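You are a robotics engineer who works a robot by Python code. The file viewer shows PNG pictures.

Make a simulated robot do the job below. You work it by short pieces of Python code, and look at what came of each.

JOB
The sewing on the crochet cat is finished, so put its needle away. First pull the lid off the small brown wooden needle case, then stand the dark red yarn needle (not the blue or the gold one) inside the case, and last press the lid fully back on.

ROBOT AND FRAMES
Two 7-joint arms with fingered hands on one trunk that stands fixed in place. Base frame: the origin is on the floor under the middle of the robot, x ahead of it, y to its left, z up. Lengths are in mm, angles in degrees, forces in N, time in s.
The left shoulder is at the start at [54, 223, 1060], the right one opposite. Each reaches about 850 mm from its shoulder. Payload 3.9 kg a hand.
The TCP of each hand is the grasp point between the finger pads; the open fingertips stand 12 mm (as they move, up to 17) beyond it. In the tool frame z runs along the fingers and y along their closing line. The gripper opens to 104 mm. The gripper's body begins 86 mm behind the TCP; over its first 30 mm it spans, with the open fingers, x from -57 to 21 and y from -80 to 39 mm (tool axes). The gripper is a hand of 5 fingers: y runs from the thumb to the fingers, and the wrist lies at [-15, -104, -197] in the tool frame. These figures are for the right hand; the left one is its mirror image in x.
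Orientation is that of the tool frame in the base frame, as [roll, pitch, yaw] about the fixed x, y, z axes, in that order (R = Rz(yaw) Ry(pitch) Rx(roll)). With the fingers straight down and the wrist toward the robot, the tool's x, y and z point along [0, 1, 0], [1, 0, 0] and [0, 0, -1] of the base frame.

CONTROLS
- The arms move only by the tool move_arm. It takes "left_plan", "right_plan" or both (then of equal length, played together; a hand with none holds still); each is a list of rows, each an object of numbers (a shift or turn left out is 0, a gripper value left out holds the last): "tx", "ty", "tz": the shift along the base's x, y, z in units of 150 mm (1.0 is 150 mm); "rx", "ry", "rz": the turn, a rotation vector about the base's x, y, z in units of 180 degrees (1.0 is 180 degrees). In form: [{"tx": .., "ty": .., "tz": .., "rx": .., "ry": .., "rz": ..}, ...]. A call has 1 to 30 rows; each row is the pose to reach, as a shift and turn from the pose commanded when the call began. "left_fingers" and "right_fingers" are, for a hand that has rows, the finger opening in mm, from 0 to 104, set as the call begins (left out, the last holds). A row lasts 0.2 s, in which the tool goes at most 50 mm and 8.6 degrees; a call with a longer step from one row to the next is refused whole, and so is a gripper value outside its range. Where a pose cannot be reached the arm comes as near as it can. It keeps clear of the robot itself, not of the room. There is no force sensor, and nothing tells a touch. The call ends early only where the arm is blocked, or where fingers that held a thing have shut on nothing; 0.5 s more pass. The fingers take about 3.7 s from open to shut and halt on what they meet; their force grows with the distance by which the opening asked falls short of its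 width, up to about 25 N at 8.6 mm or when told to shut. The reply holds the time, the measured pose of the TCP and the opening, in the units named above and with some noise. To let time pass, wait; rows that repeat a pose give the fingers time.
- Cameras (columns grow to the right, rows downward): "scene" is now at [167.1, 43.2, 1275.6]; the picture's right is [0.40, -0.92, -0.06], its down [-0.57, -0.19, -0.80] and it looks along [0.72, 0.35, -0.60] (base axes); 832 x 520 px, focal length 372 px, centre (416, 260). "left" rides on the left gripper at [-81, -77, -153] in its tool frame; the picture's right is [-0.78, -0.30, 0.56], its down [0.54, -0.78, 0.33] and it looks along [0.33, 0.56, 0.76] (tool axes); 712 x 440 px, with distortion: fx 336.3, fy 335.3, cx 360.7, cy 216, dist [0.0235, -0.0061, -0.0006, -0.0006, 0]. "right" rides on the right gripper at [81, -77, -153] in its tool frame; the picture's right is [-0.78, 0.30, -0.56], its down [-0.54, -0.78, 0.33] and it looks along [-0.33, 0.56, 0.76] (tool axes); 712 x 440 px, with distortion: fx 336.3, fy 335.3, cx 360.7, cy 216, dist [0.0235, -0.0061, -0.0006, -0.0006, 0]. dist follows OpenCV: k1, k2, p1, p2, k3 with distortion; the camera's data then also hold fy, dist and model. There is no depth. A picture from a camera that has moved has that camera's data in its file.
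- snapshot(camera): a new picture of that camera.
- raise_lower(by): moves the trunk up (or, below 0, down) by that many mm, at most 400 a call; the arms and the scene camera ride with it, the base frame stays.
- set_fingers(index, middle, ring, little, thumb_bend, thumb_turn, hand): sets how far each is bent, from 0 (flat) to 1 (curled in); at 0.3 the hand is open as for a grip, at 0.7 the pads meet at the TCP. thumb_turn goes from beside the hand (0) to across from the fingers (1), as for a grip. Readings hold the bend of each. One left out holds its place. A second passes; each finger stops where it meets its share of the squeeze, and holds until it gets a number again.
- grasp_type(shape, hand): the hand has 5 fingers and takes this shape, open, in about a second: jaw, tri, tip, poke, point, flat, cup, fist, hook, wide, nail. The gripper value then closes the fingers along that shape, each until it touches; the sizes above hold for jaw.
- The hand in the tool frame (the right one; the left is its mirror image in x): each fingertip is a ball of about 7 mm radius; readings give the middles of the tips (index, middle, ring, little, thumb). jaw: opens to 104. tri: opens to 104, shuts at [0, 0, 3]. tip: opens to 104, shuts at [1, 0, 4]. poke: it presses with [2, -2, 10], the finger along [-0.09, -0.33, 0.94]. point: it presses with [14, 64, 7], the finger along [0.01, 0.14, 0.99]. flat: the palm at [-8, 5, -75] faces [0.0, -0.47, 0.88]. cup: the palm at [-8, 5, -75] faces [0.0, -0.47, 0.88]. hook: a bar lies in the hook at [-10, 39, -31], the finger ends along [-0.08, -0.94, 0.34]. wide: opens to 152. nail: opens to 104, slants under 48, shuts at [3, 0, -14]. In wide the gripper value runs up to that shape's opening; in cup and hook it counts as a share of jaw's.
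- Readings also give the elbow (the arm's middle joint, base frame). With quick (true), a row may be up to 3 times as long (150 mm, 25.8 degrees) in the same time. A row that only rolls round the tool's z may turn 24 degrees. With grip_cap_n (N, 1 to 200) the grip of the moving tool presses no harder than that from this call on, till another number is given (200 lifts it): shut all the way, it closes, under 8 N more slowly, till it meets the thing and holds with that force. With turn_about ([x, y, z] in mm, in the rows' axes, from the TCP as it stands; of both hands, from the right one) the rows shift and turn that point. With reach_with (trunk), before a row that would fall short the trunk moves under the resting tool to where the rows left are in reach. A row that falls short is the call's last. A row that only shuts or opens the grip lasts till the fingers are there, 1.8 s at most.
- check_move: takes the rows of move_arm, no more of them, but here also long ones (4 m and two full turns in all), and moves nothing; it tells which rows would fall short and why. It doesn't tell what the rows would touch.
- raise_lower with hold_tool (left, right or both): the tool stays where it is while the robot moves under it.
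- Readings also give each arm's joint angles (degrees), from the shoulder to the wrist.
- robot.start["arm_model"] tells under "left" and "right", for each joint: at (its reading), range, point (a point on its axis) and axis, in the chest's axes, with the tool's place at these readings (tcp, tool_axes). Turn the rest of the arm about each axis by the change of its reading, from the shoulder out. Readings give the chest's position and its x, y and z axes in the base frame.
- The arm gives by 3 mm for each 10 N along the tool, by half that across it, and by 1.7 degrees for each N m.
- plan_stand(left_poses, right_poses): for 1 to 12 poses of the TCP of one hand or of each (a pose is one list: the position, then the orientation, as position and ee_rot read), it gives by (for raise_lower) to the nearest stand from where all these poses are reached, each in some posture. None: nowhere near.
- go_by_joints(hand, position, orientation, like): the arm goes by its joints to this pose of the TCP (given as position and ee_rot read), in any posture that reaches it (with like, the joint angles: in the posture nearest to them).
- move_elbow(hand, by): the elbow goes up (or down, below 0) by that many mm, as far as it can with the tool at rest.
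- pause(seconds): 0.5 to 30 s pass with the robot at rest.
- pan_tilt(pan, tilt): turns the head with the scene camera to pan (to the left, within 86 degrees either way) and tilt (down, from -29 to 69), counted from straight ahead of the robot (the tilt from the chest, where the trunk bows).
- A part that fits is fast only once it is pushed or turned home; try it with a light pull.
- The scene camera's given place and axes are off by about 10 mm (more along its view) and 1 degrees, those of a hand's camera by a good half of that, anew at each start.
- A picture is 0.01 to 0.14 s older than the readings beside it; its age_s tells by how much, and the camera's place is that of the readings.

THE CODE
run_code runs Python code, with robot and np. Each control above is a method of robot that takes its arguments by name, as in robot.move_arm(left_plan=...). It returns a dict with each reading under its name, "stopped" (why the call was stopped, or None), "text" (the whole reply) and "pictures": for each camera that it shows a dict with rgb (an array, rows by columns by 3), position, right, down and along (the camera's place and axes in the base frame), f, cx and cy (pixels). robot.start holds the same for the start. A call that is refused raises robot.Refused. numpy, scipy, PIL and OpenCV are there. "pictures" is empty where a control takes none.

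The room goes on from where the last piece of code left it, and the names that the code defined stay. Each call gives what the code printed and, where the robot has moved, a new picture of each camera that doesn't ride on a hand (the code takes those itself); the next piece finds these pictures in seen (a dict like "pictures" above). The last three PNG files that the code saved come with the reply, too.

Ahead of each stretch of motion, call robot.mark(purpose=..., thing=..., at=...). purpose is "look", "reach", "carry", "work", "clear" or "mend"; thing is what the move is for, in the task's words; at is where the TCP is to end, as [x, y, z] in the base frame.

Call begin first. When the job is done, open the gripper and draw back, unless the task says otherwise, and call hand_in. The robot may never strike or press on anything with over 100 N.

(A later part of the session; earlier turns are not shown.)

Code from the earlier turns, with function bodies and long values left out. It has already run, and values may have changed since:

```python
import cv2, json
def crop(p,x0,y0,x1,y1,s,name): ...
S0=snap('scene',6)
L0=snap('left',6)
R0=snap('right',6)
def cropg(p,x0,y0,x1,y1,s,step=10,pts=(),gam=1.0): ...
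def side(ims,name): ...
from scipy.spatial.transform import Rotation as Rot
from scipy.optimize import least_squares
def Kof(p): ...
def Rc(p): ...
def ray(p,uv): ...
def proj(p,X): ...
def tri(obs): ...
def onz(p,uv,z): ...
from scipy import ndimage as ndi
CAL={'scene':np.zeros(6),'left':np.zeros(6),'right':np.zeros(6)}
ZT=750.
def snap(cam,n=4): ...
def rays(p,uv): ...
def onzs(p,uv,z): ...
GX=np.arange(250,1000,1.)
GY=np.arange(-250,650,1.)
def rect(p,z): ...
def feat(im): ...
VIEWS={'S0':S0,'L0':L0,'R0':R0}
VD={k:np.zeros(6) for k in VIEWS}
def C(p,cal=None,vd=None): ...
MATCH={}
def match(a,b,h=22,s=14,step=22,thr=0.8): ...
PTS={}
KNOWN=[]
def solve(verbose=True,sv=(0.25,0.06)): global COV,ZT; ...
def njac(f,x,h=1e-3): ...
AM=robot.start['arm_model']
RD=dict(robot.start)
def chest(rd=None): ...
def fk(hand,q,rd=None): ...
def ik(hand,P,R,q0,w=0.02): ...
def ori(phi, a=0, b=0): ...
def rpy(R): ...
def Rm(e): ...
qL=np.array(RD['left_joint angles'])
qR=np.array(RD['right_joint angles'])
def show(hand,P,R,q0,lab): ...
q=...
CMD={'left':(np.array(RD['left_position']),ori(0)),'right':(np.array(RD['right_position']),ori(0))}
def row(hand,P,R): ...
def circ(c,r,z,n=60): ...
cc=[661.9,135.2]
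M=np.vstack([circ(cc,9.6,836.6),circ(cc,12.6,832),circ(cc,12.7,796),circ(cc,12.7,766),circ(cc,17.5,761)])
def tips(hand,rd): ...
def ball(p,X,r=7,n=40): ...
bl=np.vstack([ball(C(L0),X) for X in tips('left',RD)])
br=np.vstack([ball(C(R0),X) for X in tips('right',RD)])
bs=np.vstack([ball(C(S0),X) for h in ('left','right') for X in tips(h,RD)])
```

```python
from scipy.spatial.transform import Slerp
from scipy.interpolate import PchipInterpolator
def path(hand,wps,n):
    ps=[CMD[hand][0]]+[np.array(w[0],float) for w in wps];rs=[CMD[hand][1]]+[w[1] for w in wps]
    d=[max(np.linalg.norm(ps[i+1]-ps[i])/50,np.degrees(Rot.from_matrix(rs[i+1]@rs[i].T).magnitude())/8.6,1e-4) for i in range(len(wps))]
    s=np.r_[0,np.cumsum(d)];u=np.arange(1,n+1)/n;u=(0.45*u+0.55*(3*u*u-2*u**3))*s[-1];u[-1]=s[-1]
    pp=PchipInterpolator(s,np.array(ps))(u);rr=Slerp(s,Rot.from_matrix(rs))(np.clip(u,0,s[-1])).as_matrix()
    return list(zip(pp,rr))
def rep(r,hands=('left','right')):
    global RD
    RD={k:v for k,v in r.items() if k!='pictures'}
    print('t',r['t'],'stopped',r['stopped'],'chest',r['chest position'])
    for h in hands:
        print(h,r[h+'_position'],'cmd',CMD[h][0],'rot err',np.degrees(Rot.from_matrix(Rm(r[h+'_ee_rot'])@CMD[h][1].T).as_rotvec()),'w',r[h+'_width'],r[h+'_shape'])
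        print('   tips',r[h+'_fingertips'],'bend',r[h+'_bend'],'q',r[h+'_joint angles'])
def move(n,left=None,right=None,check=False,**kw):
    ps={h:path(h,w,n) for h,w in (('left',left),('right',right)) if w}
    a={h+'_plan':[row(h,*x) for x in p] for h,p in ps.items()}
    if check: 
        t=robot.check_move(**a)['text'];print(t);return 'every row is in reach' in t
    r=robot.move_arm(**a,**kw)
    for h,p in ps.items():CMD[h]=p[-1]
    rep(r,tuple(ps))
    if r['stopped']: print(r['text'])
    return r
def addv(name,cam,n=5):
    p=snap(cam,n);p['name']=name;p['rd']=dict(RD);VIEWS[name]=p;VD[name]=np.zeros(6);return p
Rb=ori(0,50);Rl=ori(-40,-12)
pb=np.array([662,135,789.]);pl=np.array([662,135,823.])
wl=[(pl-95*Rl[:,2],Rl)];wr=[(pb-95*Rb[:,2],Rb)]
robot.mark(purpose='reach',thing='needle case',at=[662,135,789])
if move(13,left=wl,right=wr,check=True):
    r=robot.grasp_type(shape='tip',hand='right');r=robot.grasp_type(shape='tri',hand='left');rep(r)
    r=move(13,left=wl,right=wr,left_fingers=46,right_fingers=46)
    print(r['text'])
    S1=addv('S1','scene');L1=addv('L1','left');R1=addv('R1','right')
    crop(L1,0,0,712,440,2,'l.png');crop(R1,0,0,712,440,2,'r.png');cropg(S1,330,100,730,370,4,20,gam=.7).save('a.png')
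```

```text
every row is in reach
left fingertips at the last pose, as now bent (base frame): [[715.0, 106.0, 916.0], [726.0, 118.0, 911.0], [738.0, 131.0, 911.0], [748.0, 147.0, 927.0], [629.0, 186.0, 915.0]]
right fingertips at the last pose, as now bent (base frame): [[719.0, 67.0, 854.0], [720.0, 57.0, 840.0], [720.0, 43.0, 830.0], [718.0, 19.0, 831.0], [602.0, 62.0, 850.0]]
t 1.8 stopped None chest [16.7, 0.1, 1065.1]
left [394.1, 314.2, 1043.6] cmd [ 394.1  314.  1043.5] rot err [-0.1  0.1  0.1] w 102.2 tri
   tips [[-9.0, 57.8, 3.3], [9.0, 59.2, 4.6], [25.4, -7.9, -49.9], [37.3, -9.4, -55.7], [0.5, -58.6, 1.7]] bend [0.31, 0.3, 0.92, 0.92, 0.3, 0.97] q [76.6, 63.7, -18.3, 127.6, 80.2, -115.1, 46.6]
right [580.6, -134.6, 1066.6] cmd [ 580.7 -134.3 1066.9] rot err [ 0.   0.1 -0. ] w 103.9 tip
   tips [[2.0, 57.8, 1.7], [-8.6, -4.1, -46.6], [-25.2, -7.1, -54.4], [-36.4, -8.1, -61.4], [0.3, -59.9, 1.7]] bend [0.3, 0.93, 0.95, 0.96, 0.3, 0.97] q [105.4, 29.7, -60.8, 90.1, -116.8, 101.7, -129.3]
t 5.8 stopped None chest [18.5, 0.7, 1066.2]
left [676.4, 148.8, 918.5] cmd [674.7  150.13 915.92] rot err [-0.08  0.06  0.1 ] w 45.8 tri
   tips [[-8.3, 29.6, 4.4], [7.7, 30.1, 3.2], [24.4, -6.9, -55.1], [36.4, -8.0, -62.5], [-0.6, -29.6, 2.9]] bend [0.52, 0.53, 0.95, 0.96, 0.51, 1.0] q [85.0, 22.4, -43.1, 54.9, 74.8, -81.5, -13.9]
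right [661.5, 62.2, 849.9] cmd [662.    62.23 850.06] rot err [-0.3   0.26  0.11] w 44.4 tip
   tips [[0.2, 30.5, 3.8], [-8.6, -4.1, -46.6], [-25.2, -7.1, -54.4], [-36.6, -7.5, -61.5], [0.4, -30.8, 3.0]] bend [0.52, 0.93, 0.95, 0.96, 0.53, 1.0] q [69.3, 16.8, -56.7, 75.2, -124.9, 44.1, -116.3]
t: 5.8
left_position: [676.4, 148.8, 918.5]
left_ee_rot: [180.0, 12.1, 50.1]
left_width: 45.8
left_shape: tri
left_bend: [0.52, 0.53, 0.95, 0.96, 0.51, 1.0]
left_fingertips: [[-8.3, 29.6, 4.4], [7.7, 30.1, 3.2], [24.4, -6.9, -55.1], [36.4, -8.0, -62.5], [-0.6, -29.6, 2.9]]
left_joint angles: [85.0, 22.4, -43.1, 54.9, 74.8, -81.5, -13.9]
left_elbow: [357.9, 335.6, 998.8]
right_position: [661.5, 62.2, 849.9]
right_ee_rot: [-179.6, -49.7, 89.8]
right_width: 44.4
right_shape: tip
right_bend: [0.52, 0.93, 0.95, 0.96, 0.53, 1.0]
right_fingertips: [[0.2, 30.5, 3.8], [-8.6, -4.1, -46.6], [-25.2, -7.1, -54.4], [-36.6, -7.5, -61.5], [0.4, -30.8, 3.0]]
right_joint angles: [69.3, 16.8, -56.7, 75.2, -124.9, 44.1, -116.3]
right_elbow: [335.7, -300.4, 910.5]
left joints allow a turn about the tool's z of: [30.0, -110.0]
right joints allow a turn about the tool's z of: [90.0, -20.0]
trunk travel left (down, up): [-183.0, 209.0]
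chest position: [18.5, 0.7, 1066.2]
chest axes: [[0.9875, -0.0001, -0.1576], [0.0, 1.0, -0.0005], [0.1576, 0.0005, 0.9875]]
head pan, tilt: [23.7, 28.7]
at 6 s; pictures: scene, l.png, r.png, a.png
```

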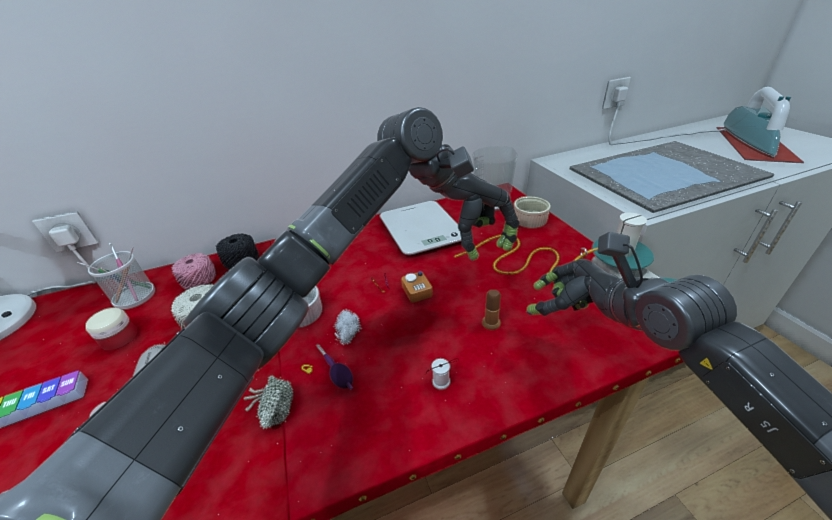

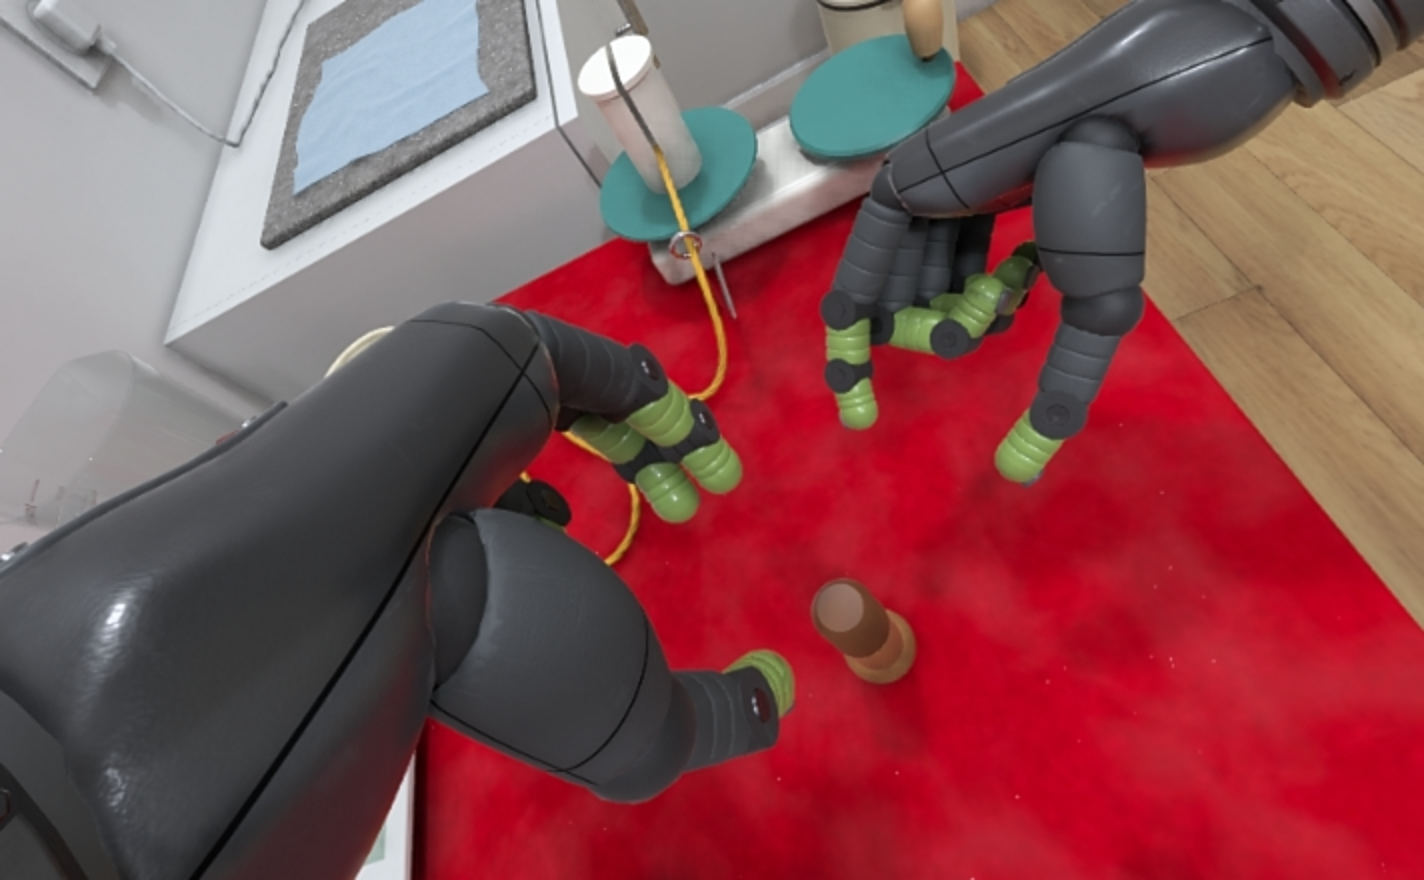

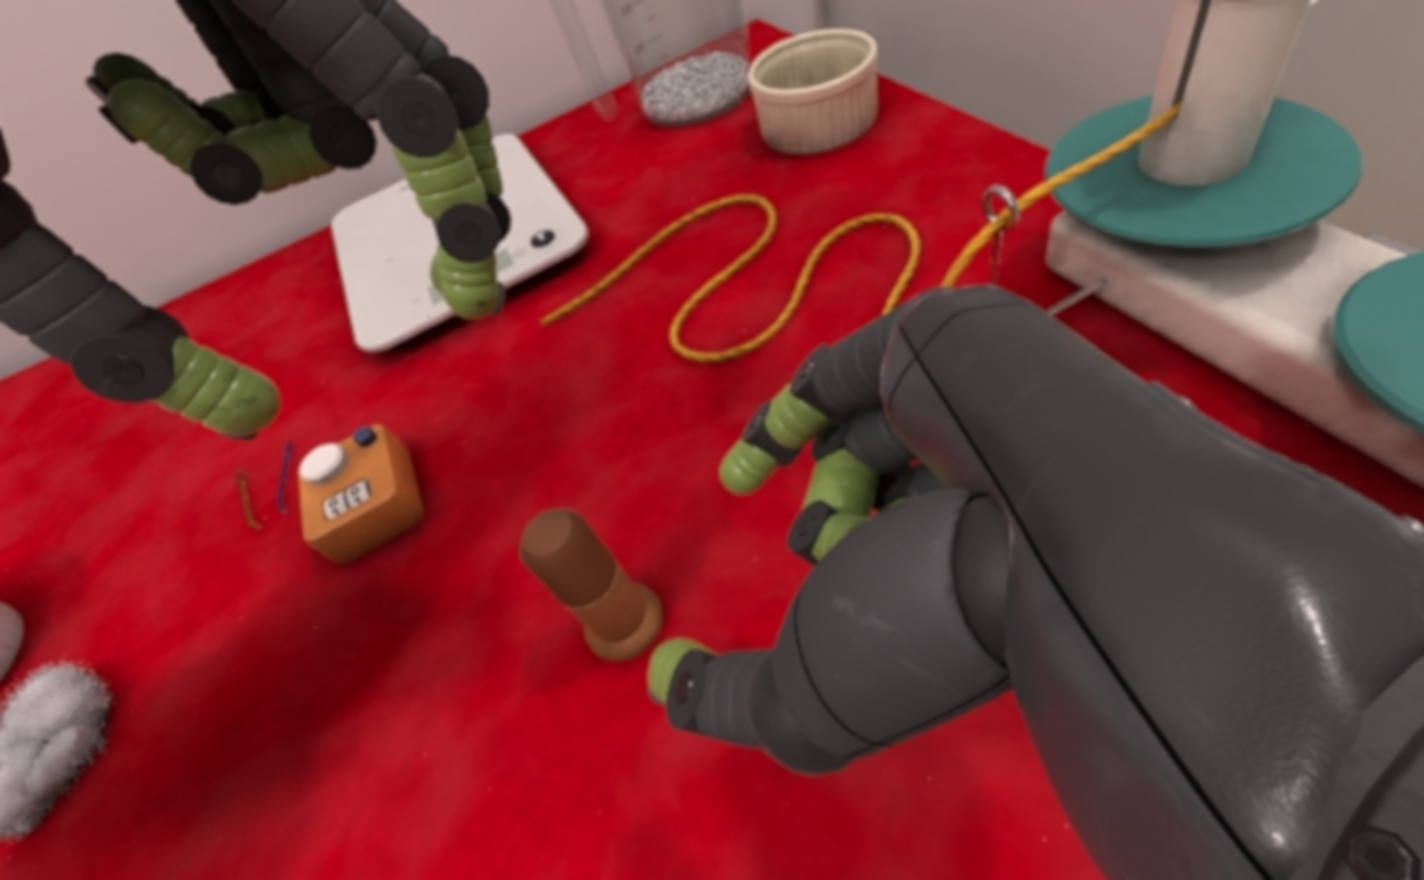

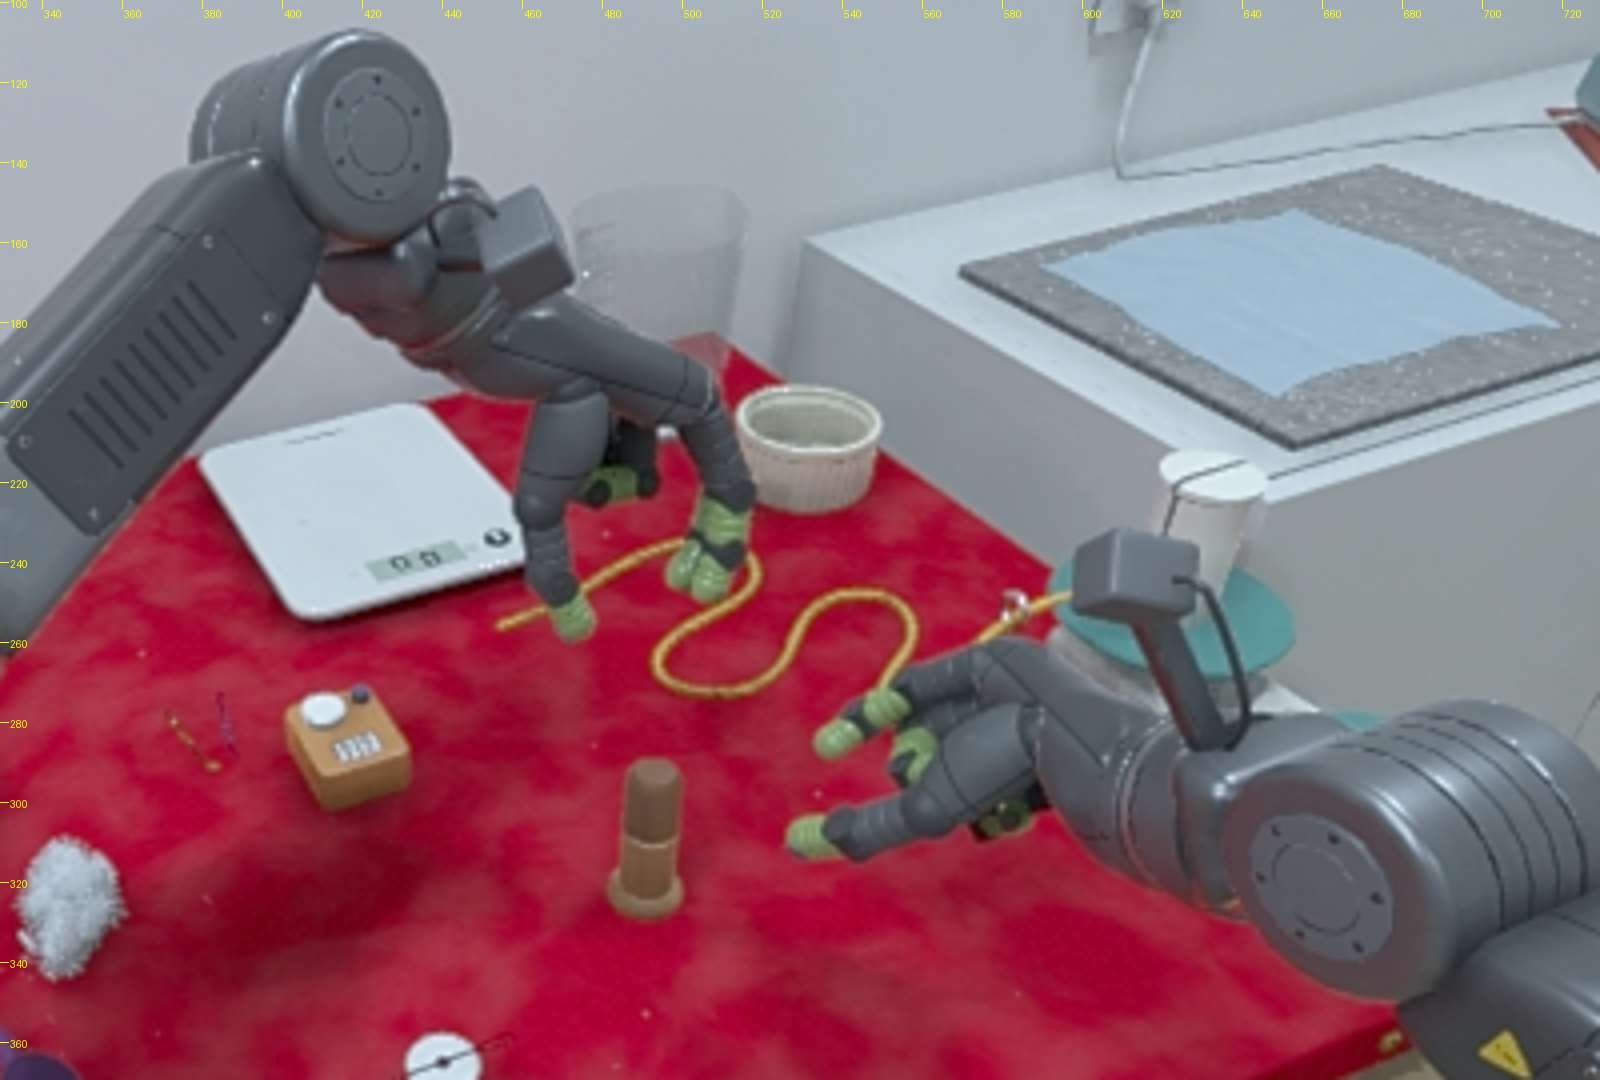

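```python
HE={}
for h,p in (('left',L0),('right',R0)):
    R=Rm(robot.start[h+'_ee_rot']);HE[h]=(R.T@(p['position']-robot.start[h+'_position']),R.T@Rc(p));print(h,HE[h][0])
def tcp(p):
    t,R=HE[p['cam']];Rt=Rc(p)@R.T;return p['position']-Rt@t,Rt
print(tcp(L1)[0],tcp(R1)[0])
for i in range(3): print(tcp(snap('left',1))[0],tcp(snap('right',1))[0],snap('scene',1)['position'])
S1=addv('S1','scene');L1=addv('L1','left');R1=addv('R1','right')
for a,b in (('S0','S1'),('S0','L1'),('S0','R1'),('L0','L1'),('L0','R1'),('R0','L1'),('R0','R1'),('L1','R1')): match(a,b)
solve()
def allballs(p,rd,hands=('left','right')):
    o=[]
    for h in hands:
        T=tips(h,rd)
        for i in ((0,1,4) if rd[h+'_shape']=='tri' else (0,4)): o.append(ball(C(p),T[i],8.3 if i==4 else 7.3))
    return np.vstack(o)
side([cropg(L1,300,170,540,370,6,20,allballs(L1,RD))],'l.png')
side([cropg(R1,80,110,400,370,5,20,allballs(R1,RD))],'r.png')
```

```text
left [ -81.04  -76.51 -153.53]
right [  82.2   -76.77 -153.17]
[676.38 148.29 916.85] [661.97  61.27 850.97]
[676.38 148.29 916.85] [661.97  61.27 850.97] [ 168.6   42.7 1275.9]
[676.38 148.29 916.85] [661.97  61.27 850.97] [ 168.6   42.7 1275.9]
[676.38 148.29 916.85] [661.97  61.27 850.97] [ 168.6   42.7 1275.9]
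S0 S1 264 shift [-0.04  0.06] [0.44 0.28]
S0 L1 38 shift [5.28 0.6 ] [0.97 0.54]
S0 R1 89 shift [ 1.95 -3.06] [0.25 0.34]
L0 L1 35 shift [5.27 0.65] [0.64 0.49]
L0 R1 68 shift [ 1.94 -3.04] [0.19 0.3 ]
R0 L1 23 shift [4.7  0.84] [0.84 0.46]
R0 R1 11 shift [ 1.79 -3.11] [0.08 0.16]
L1 R1 none
scene [ 8.71 -1.31 -1.63  0.2  -0.13 -0.24] sd [0.82 0.98 0.82 0.06 0.09 0.07]
left [ 1.43 -0.62  4.14  0.61  0.2   0.02] sd [0.93 0.94 0.83 0.08 0.09 0.08]
right [ 3.    2.05  3.66 -0.42  0.17  0.68] sd [0.81 0.9  0.93 0.06 0.07 0.08]
ZT 748.74 1.23 max vd [0.08 0.13 0.17 0.05 0.02 0.04]
{'S0L0': 0.17, 'S0R0': 0.14, 'L0R0': 0.09, 'S0S1': 0.17, 'S0L1': 0.23, 'S0R1': 0.22, 'L0L1': 0.22, 'L0R1': 0.24, 'R0L1': 0.26, 'R0R1': 0.16}
lidtop (array([669.73, 132.66, 827.61]), [0.3, 0.2, 0.2])
spool (array([514.15, 175.53, 792.14]), [0.2, 0.2])
at 6 s; pictures: l.png, r.png
```

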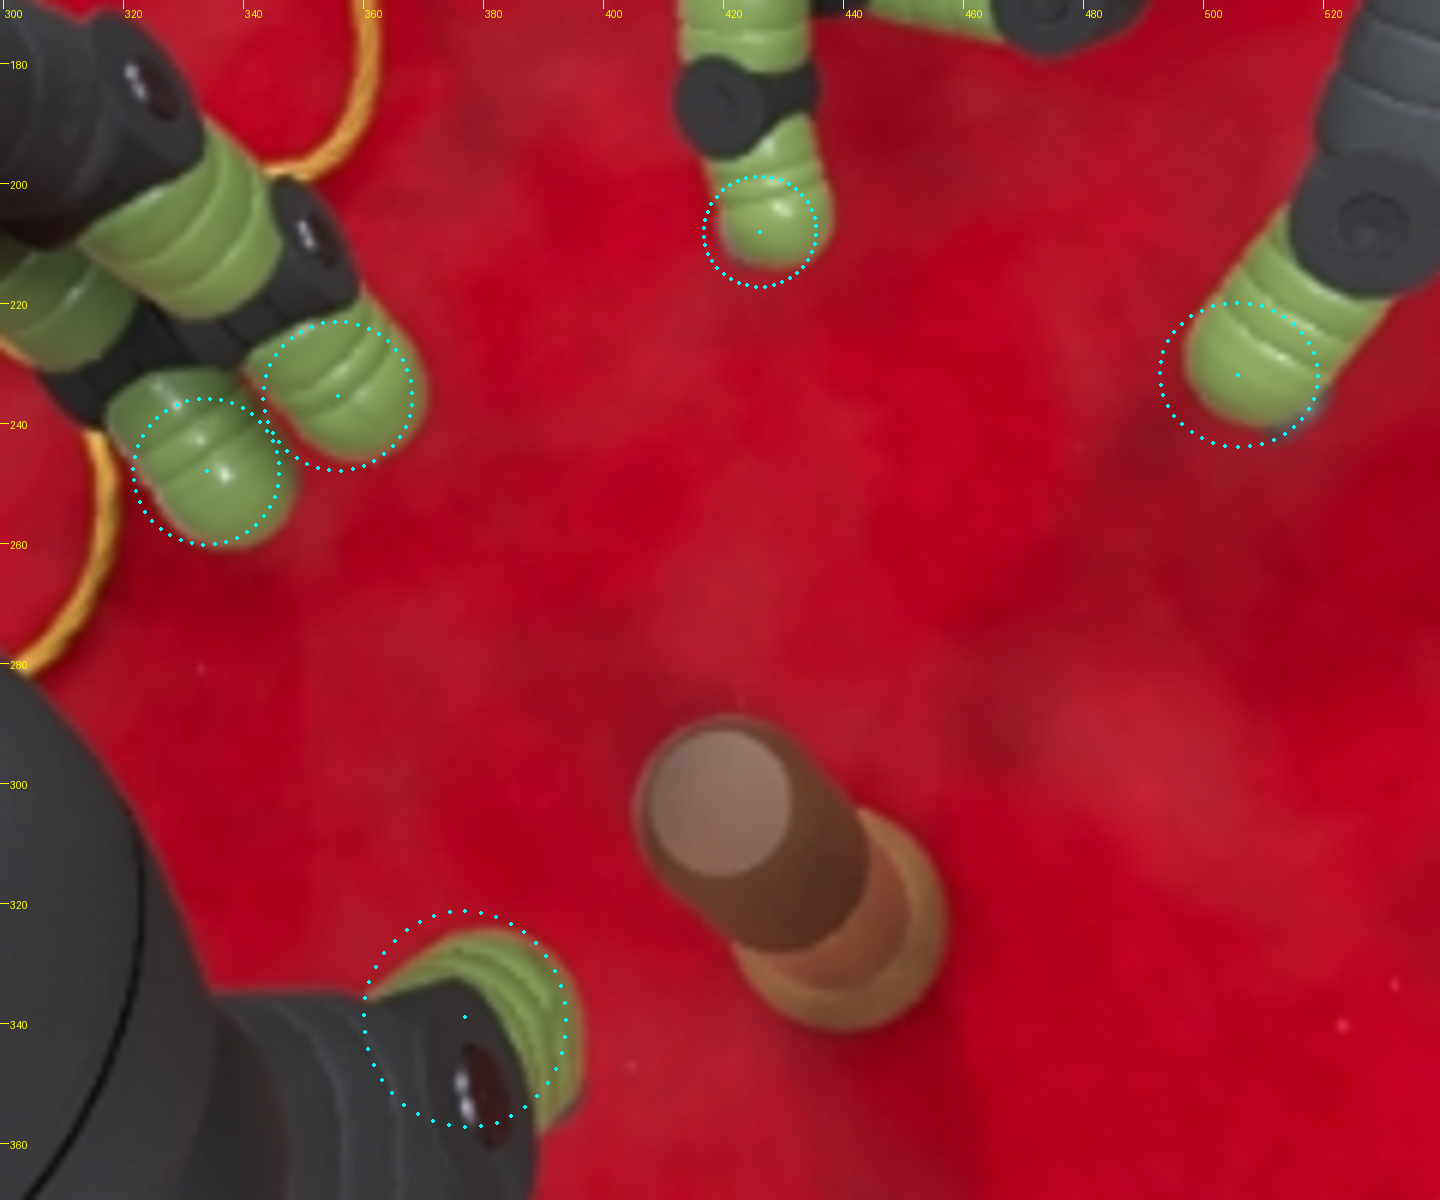

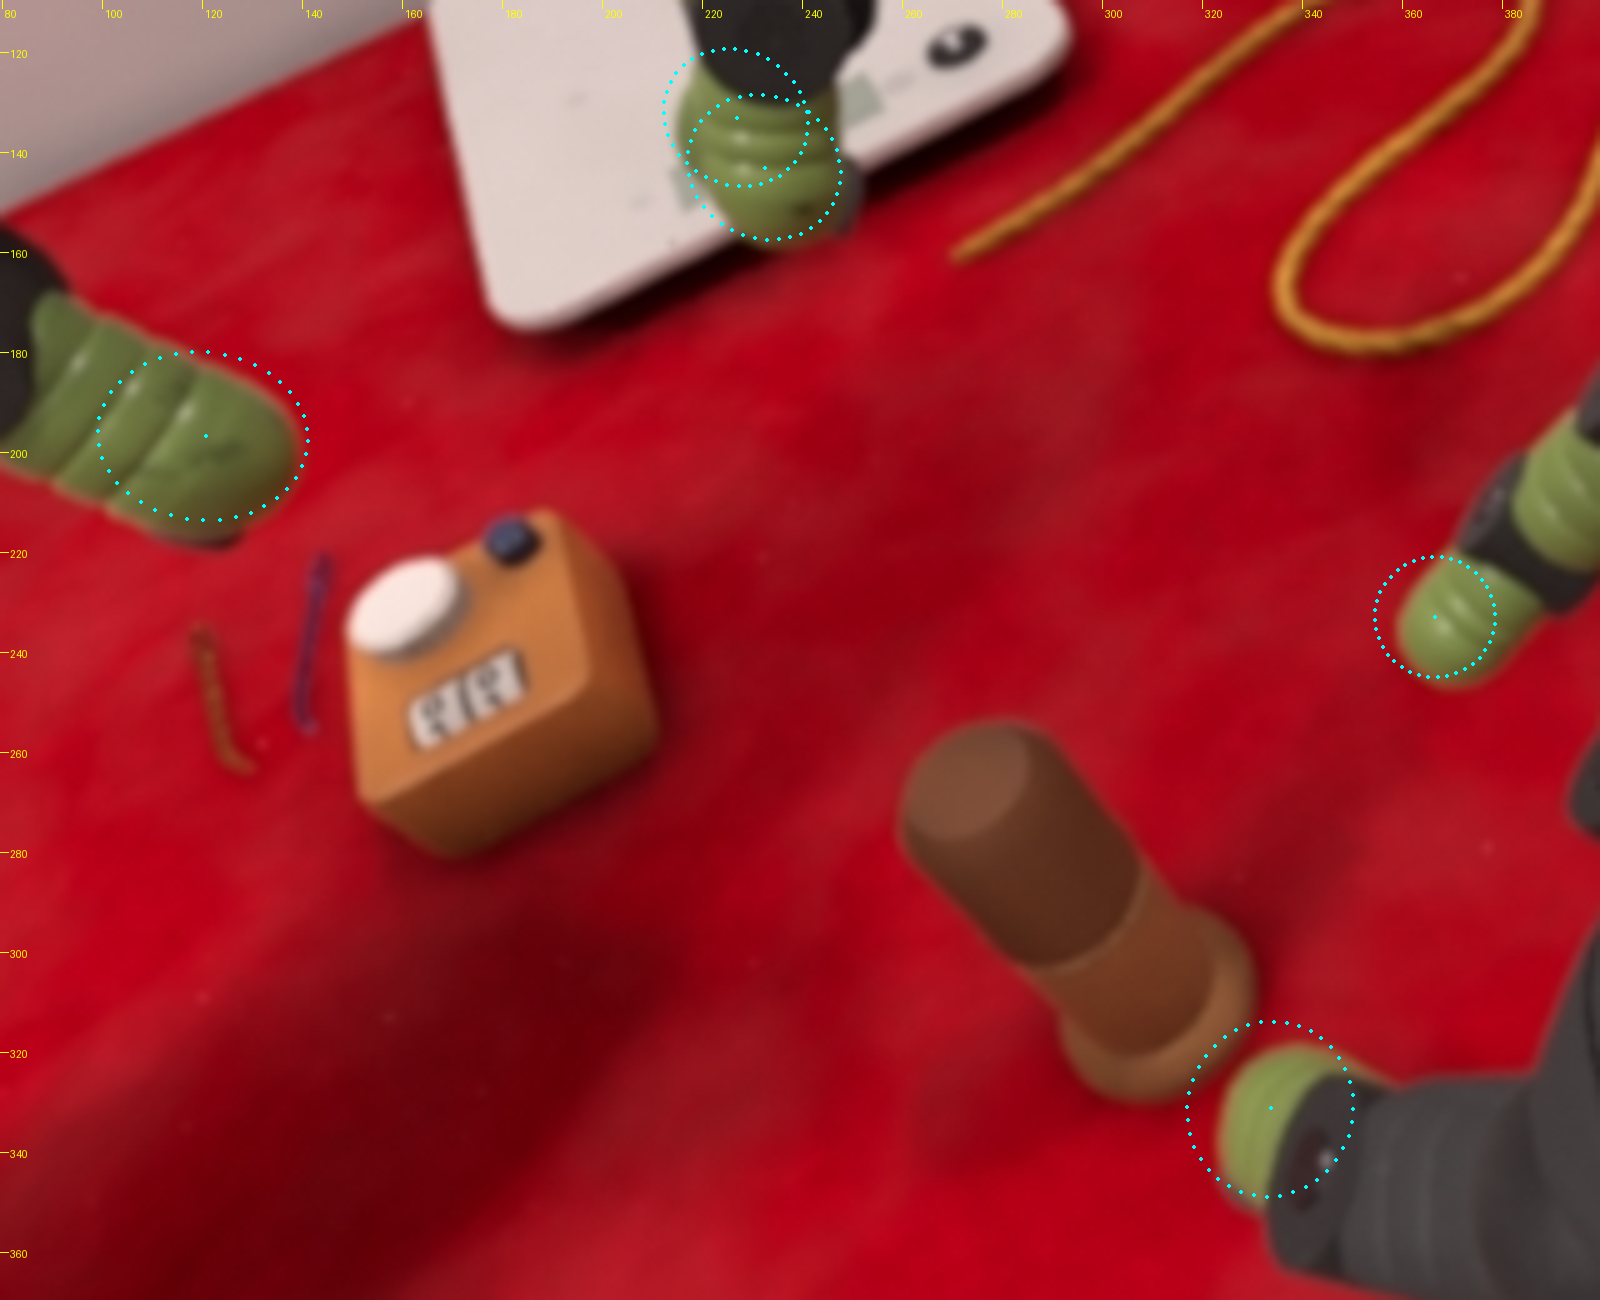

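```python
for k,p in r['pictures'].items():
    print(k,p['position'],p['along'],p['age_s'],{'scene':S1,'left':L1,'right':R1}[k]['position'])
print(seen['scene']['position'])
for h,p,rd in (('left',L0,robot.start),('right',R0,robot.start),('left',L1,RD),('right',R1,RD)):
    R=Rm(rd[h+'_ee_rot']);print(h,R.T@(p['position']-rd[h+'_position']),np.degrees(Rot.from_matrix(R.T@Rc(p)@HE[h][1].T).as_rotvec()),'fk-read',fk(h,rd[h+'_joint angles'],rd)[0]-rd[h+'_position'])
x=robot.check_move(left_plan=[{'tx':0}],right_plan=[{'tx':0}]);print(x.keys(),x['text'])
print(tips('left',RD),tips('right',RD))
print(robot.snapshot(camera='left')['text'])
```

```text
[ 168.6   42.7 1275.9]
left [ -81.04  -76.51 -153.53] [0. 0. 0.] fk-read [-1.08 -2.54  1.81]
right [  82.2   -76.77 -153.17] [0. 0. 0.] fk-read [-1.54 -2.24  2.06]
left [ -81.19  -76.23 -151.75] [-0.    0.05  0.02] fk-read [-1.73 -0.03  1.96]
right [  82.44  -76.55 -154.43] [-0.14  0.03  0.08] fk-read [-0.31 -2.01  3.46]
dict_keys(['stopped', 'text', 'every row is in reach', 'left fingertips at the last pose, as now bent (base frame)', 'right fingertips at the last pose, as now bent (base frame)', 'pictures']) every row is in reach
left fingertips at the last pose, as now bent (base frame): [[692.0, 123.0, 915.0], [702.0, 135.0, 913.0], [692.0, 181.0, 966.0], [700.0, 191.0, 970.0], [651.0, 167.0, 914.0]]
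right fingertips at the last pose, as now bent (base frame): [[691.0, 64.0, 849.0], [657.0, 19.0, 875.0], [654.0, 3.0, 868.0], [653.0, -9.0, 863.0], [630.0, 63.0, 849.0]]
[[693.31 122.88 915.94]
 [703.89 134.75 913.76]
 [693.82 180.39 967.26]
 [701.5  191.29 971.98]
 [652.93 166.87 915.79]] [[691.98  65.28 847.46]
 [657.58  21.09 873.5 ]
 [654.58   4.4  865.9 ]
 [654.18  -8.39 861.8 ]
 [630.69  64.69 848.4 ]]
taken
at 6 s; pictures: scene
```

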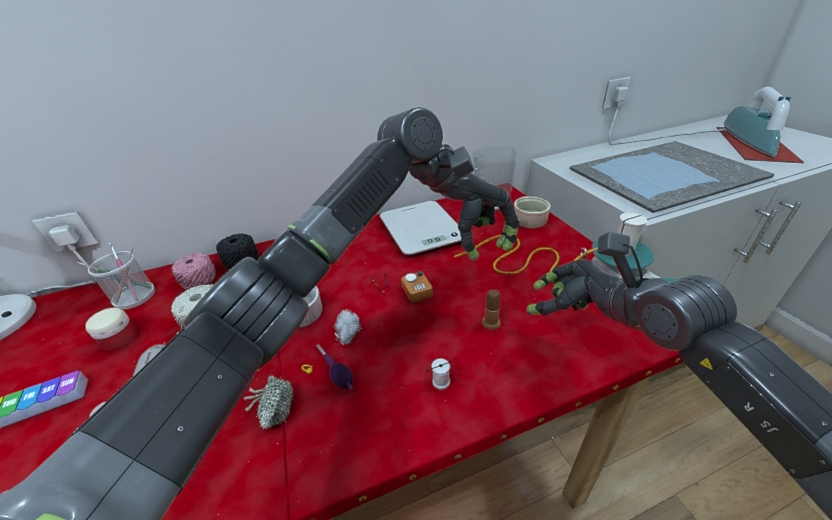

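```python
HE['left']=(np.array([-81.3,-76.6,-153.2]),HE['left'][1]);HE['right']=(np.array([81.3,-76.6,-153.2]),HE['right'][1])
def tipsv(p):
    P,R=tcp(p);return P+np.array(p['rd'][p['cam']+'_fingertips'])@R.T
L0['rd']=R0['rd']=robot.start
def samp(img,uv): return ndi.map_coordinates(img,[uv[...,1],uv[...,0]],order=1)
def fitball(p,X,r,it=3):
    # outline of a green tip against the red cloth
    f=p.get('flt',p['rgb'].astype(float));g=(f[...,1]-f[...,0])/(f[...,1]+f[...,0]+10);G=f[...,1];q=C(p);X=np.array(X,float);D=np.linalg.norm(X-q['position'])
    for _ in range(it):
        b=ball(q,X,r,72);c=b[0];E=[]
        for e in b[1:]:
            n=(e-c)/np.linalg.norm(e-c);s=np.arange(-6,6.01,.2);uv=e+s[:,None]*n;v=samp(g,uv);w=samp(G,uv)
            if v[0]>0.0 and v[-1]<-0.6:
                k=np.argmin(np.gradient(ndi.gaussian_filter1d(w,3)));E.append(uv[k])
        if len(E)<8:return None
        E=np.array(E);o,d=rays(q,E)
        def res(uv):
            a=ray(q,uv)[1];return np.linalg.norm(np.cross(d,a),axis=1)*D-r
        s=least_squares(res,c,loss='cauchy',f_scale=.15);X=o+ray(q,s.x)[1]*D
    return s.x,E,np.abs(s.fun)<.3
TL,TR=tipsv(L1),tipsv(R1)
ims=[]
for p,nm,X,rr in ((L1,'Li',TL[0],7.2),(L1,'Lm',TL[1],7.2),(L1,'Lt',TL[4],8),(L1,'Ri',TR[0],7.2),(L1,'Rt',TR[4],8),(R1,'Ri',TR[0],7.2),(R1,'Rt',TR[4],8),(R1,'Lt',TL[4],8),(R1,'Li',TL[0],7.2)):
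    c=proj(C(p),X)[0];o=fitball(p,X,rr)
    if o is None: print(p['name'],nm,'none');continue
    print(p['name'],nm,c,o[0]-c,len(o[1]),o[2].sum())
    q=C(p);X2=q['position']+ray(q,o[0])[1]*np.linalg.norm(X-q['position'])
    ims.append(cropg(p,int(c[0])-26,int(c[1])-26,int(c[0])+26,int(c[1])+26,7,0,ball(q,X2,rr)))
side(ims[:5],'a.png');side(ims[5:],'b.png')
bs=np.vstack([ball(C(S1),X,rr,20) for X,rr in ((TL[0],7.2),(TL[1],7.2),(TL[4],8),(TR[0],7.2),(TR[4],8))])
cropg(S1,455,225,565,335,9,10,bs,.7).save('c.png')
```

```text
L1 Li [356.65 235.85] [ 1.93 -1.51] 40 35
L1 Lm [334.89 248.3 ] [2.35 0.85] 34 33
L1 Lt [377.8  338.64] [3.06 2.56] 36 31
L1 Ri [425.48 206.54] [ 3.58 -1.34] 55 30
L1 Rt [505.34 230.49] [ 4.17 -1.59] 53 37
R1 Ri [366.63 230.88] [4.31 4.43] 54 41
R1 Rt [333.24 329.27] [5.65 6.01] 25 21
R1 Lt [123.68 198.27] [-4.87  0.16] 21 9
R1 Li none
at 6 s; pictures: a.png, b.png, c.png
```

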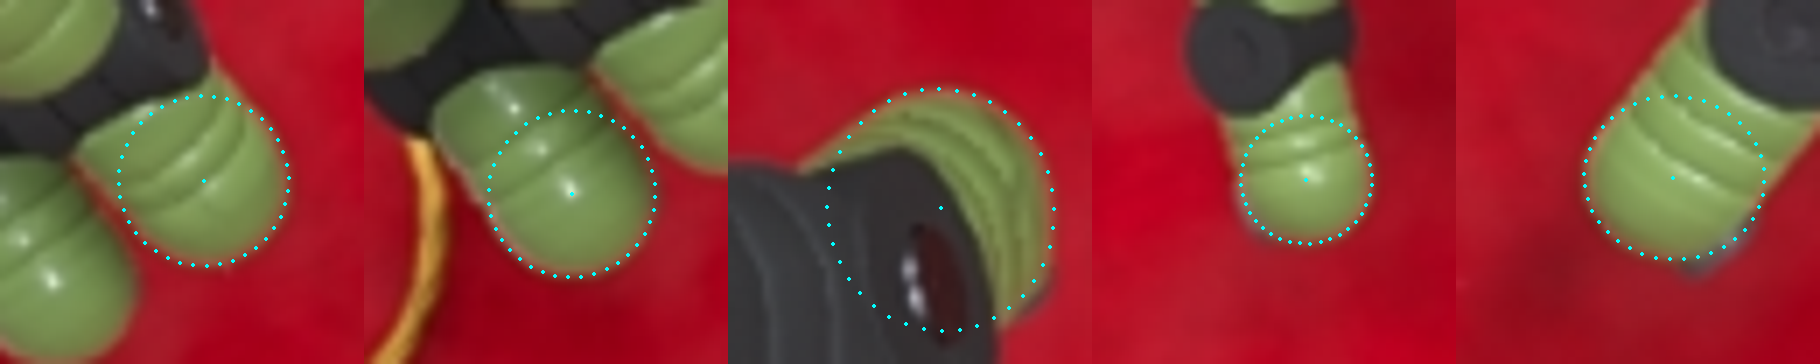

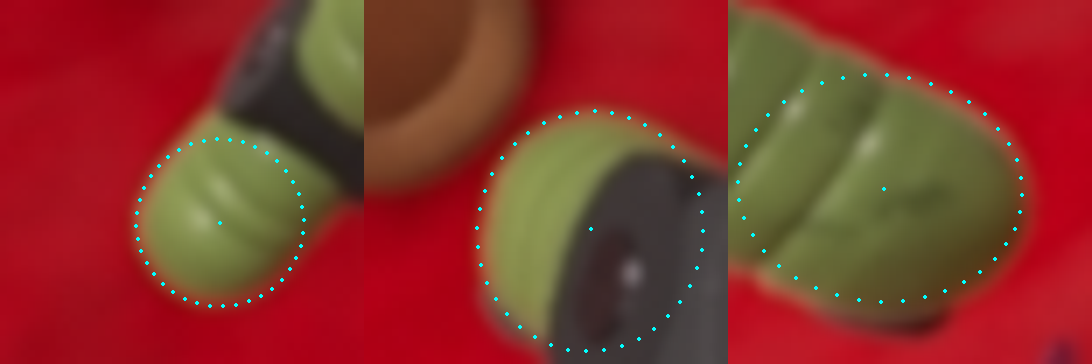

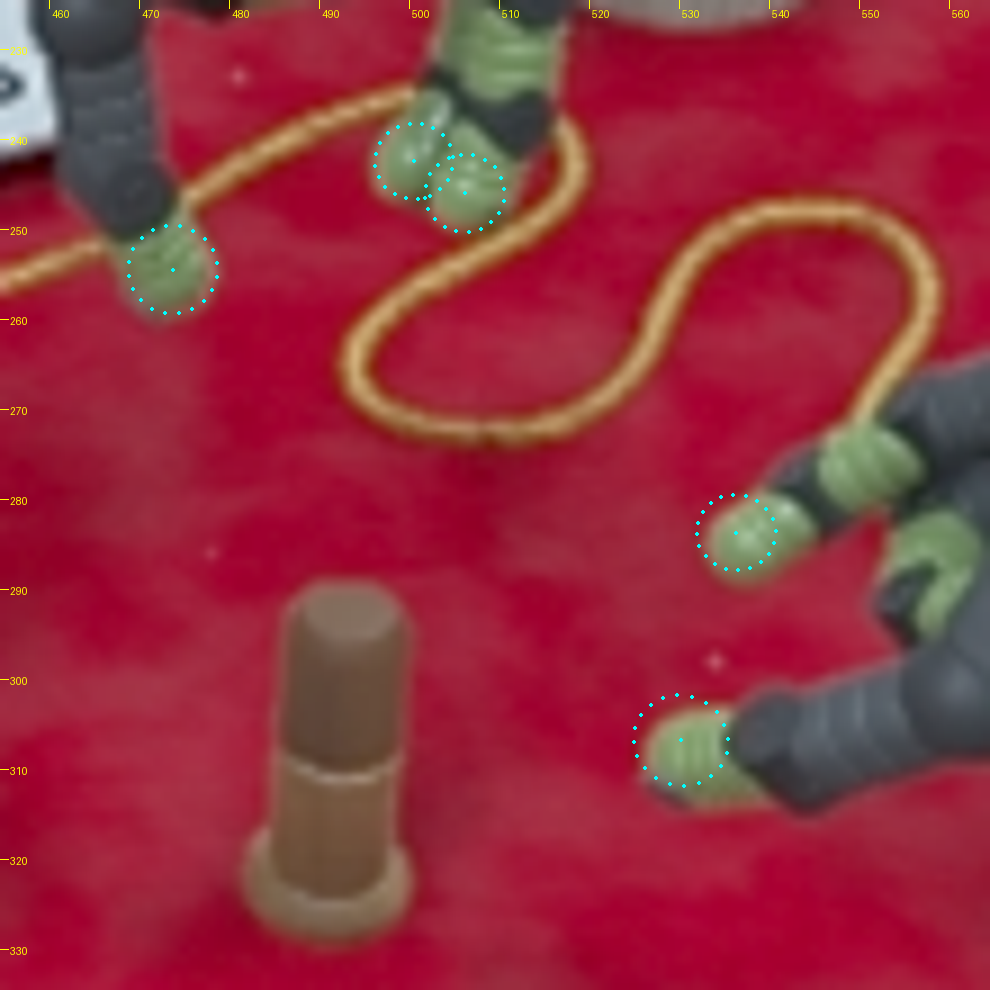

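```python
ZERO={c:np.zeros(6) for c in CAL}
def tool(p,vd=None): return tcp(C(p,ZERO,vd))   # tool pose in the picture frame
TIPOBS=[] # (seeing view, uv, hand view, tool coords, sigma)
def addtip(a,b,i,sig=0.6,uv=None):
    t=np.array(VIEWS[b]['rd'][VIEWS[b]['cam']+'_fingertips'][i]);P,R=tool(VIEWS[b])
    if uv is None:
        o=fitball(VIEWS[a],P+R@t,8.1 if i==4 else 7.3)
        if o is None or o[2].sum()<18: print('no tip',a,b,i);return
        uv=o[0]
    TIPOBS.append((a,np.array(uv),b,t,sig))
def solve(verbose=True,last=12):
    global ZT,COV
    names=list(VIEWS); cams=['scene','left','right']
    def un(x):
        return {c:x[6*i:6*i+6] for i,c in enumerate(cams)},x[18],{n:x[19+6*i:25+6*i] for i,n in enumerate(names)}
    def tipres(V,vd):
        o_=[]
        for a,uv,b,t,s in TIPOBS:
            P,R=tool(VIEWS[b],vd);o,d=ray(V[a],uv);e=P+R@t-o;o_.append(e-d*(e@d))
        return o_
    def f(x):
        cal,z,vd=un(x); V={n:C(VIEWS[n],cal,vd) for n in names}; r=[]
        r.append(cal['scene']/[6,6,10,.6,.6,.6]);r.append(cal['left']/[3.5,3.5,5,.4,.4,.4]);r.append(cal['right']/[3.5,3.5,5,.4,.4,.4])
        for n in names:r.append(vd[n]/np.repeat((.3,.05) if n[0]=='S' else (1.2,.15),3))
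        for (a,b),(ua,ub) in MATCH.items():
            e=(onzs(V[a],ua,z)-onzs(V[b],ub,z))[:,:2].ravel()/0.6; r.append(np.sign(e)*np.sqrt(np.log1p(e*e)))
        for n,ob in PTS.items():
            X,_=tri([(V[v],uv) for v,uv in ob])
            for v,uv in ob: r.append((proj(V[v],X)[0]-uv)/0.4)
        for e,o in zip(tipres(V,vd),TIPOBS): r.append(e/o[4])
        return np.concatenate(r)
    x0=np.concatenate([CAL[c] for c in cams]+[[ZT]]+[VD.get(n,np.zeros(6)) for n in names])
    s=least_squares(f,x0,jac=lambda x:njac(f,x),max_nfev=14,x_scale='jac',ftol=1e-4)
    cal,ZT,vd=un(s.x); CAL.update(cal);VD.update(vd); COV=np.linalg.inv(s.jac.T@s.jac); sd=np.sqrt(np.diag(COV))
    if verbose:
        for i,c in enumerate(cams):print(c,CAL[c],'sd',sd[6*i:6*i+6])
        print('ZT',round(ZT,2),round(sd[18],2))
        for n in names:
            if n[0]!='S':print(n,'tool',tool(VIEWS[n])[0],'minus nominal',tool(VIEWS[n])[0]-tcp(VIEWS[n])[0],VD[n][3:])
        print({a+b:round(float(np.median(np.linalg.norm(onzs(C(VIEWS[a]),ua,ZT)-onzs(C(VIEWS[b]),ub,ZT),axis=1))),2) for (a,b),(ua,ub) in MATCH.items()})
        for n,ob in PTS.items(): print(n,tri([(C(VIEWS[v]),uv) for v,uv in ob]))
        print([(o[0],o[2],round(float(np.linalg.norm(e)),1)) for e,o in zip(tipres({n:C(VIEWS[n]) for n in names},VD),TIPOBS)][-last:])
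for a,b,i in (('L1','L1',0),('L1','L1',1),('L1','L1',4),('L1','R1',0),('L1','R1',4),('R1','R1',0),('R1','R1',4),('L0','L0',0),('L0','L0',1),('L0','L0',2)): addtip(a,b,i)
addtip('R1','L1',4,uv=(119,199));addtip('R1','L1',0,uv=(233.5,145))
addtip('S1','R1',0,1,uv=(537.8,284.7));addtip('S1','R1',4,1,uv=(531.3,308.5));addtip('S1','L1',0,1,uv=(506.3,245.7));addtip('S1','L1',4,1,uv=(473,254.8))
PTS['lidtop']+=[('L1',(419.4,303.2)),('R1',(273.3,265.5)),('S1',(493.5,292.3))]
solve(last=20)
def casemodel(c,zt,lid=True):
    o=[circ(c,12.2,zt+42.5),circ(c,12.2,zt+8),circ(c,16.7,zt+1.5)]
    if lid:o+=[circ(c,8.7,zt+78),circ(c,11.5,zt+73)]
    return np.vstack(o)
top=tri([(C(VIEWS[v]),uv) for v,uv in PTS['lidtop']])[0];M=casemodel(top,ZT)
side([cropg(L1,395,280,465,350,11,pts=proj(C(L1),M)),cropg(R1,250,245,340,340,9,pts=proj(C(R1),M))],'a.png')
```

```text
no tip L0 L0 0
scene [ 6.96 -2.05  2.92  0.26  0.01 -0.17] sd [1.22 0.85 1.52 0.06 0.11 0.09]
left [-0.16 -0.73  6.45  0.6   0.2   0.1 ] sd [0.54 0.52 0.68 0.12 0.13 0.13]
right [ 0.29 -0.1   5.05 -0.37  0.23  0.75] sd [0.53 0.49 0.77 0.11 0.13 0.14]
ZT 749.51 1.05
L0 tool [ 395.42  314.05 1042.77] minus nominal [ 1.23 -0.22 -1.05] [0.15 0.02 0.01]
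R0 tool [ 579.86 -133.66 1067.26] minus nominal [-0.67 -0.26  0.39] [-0.17  0.02  0.1 ]
L1 tool [676.   149.4  918.48] minus nominal [-0.66  0.91  1.37] [-0.06  0.07  0.05]
R1 tool [661.5   60.88 850.57] minus nominal [-0.31 -0.99 -1.06] [ 0.06  0.07 -0.01]
{'S0L0': 0.16, 'S0R0': 0.13, 'L0R0': 0.09, 'S0S1': 0.17, 'S0L1': 0.23, 'S0R1': 0.22, 'L0L1': 0.18, 'L0R1': 0.24, 'R0L1': 0.2, 'R0R1': 0.17}
lidtop (array([671.63, 134.16, 827.55]), [0.5, 0.3, 0.2, 0.1, 0.3, 0.2])
spool (array([516.25, 177.26, 792.68]), [0.2, 0.2])
[('L1', 'L1', 1.1), ('L1', 'L1', 0.2), ('L1', 'L1', 0.6), ('L1', 'R1', 0.2), ('L1', 'R1', 0.1), ('R1', 'R1', 0.4), ('R1', 'R1', 0.5), ('L0', 'L0', 0.9), ('L0', 'L0', 0.8), ('R1', 'L1', 0.4), ('R1', 'L1', 0.4), ('S1', 'R1', 0.7), ('S1', 'R1', 0.7), ('S1', 'L1', 0.5), ('S1', 'L1', 1.1)]
at 6 s; pictures: a.png
```

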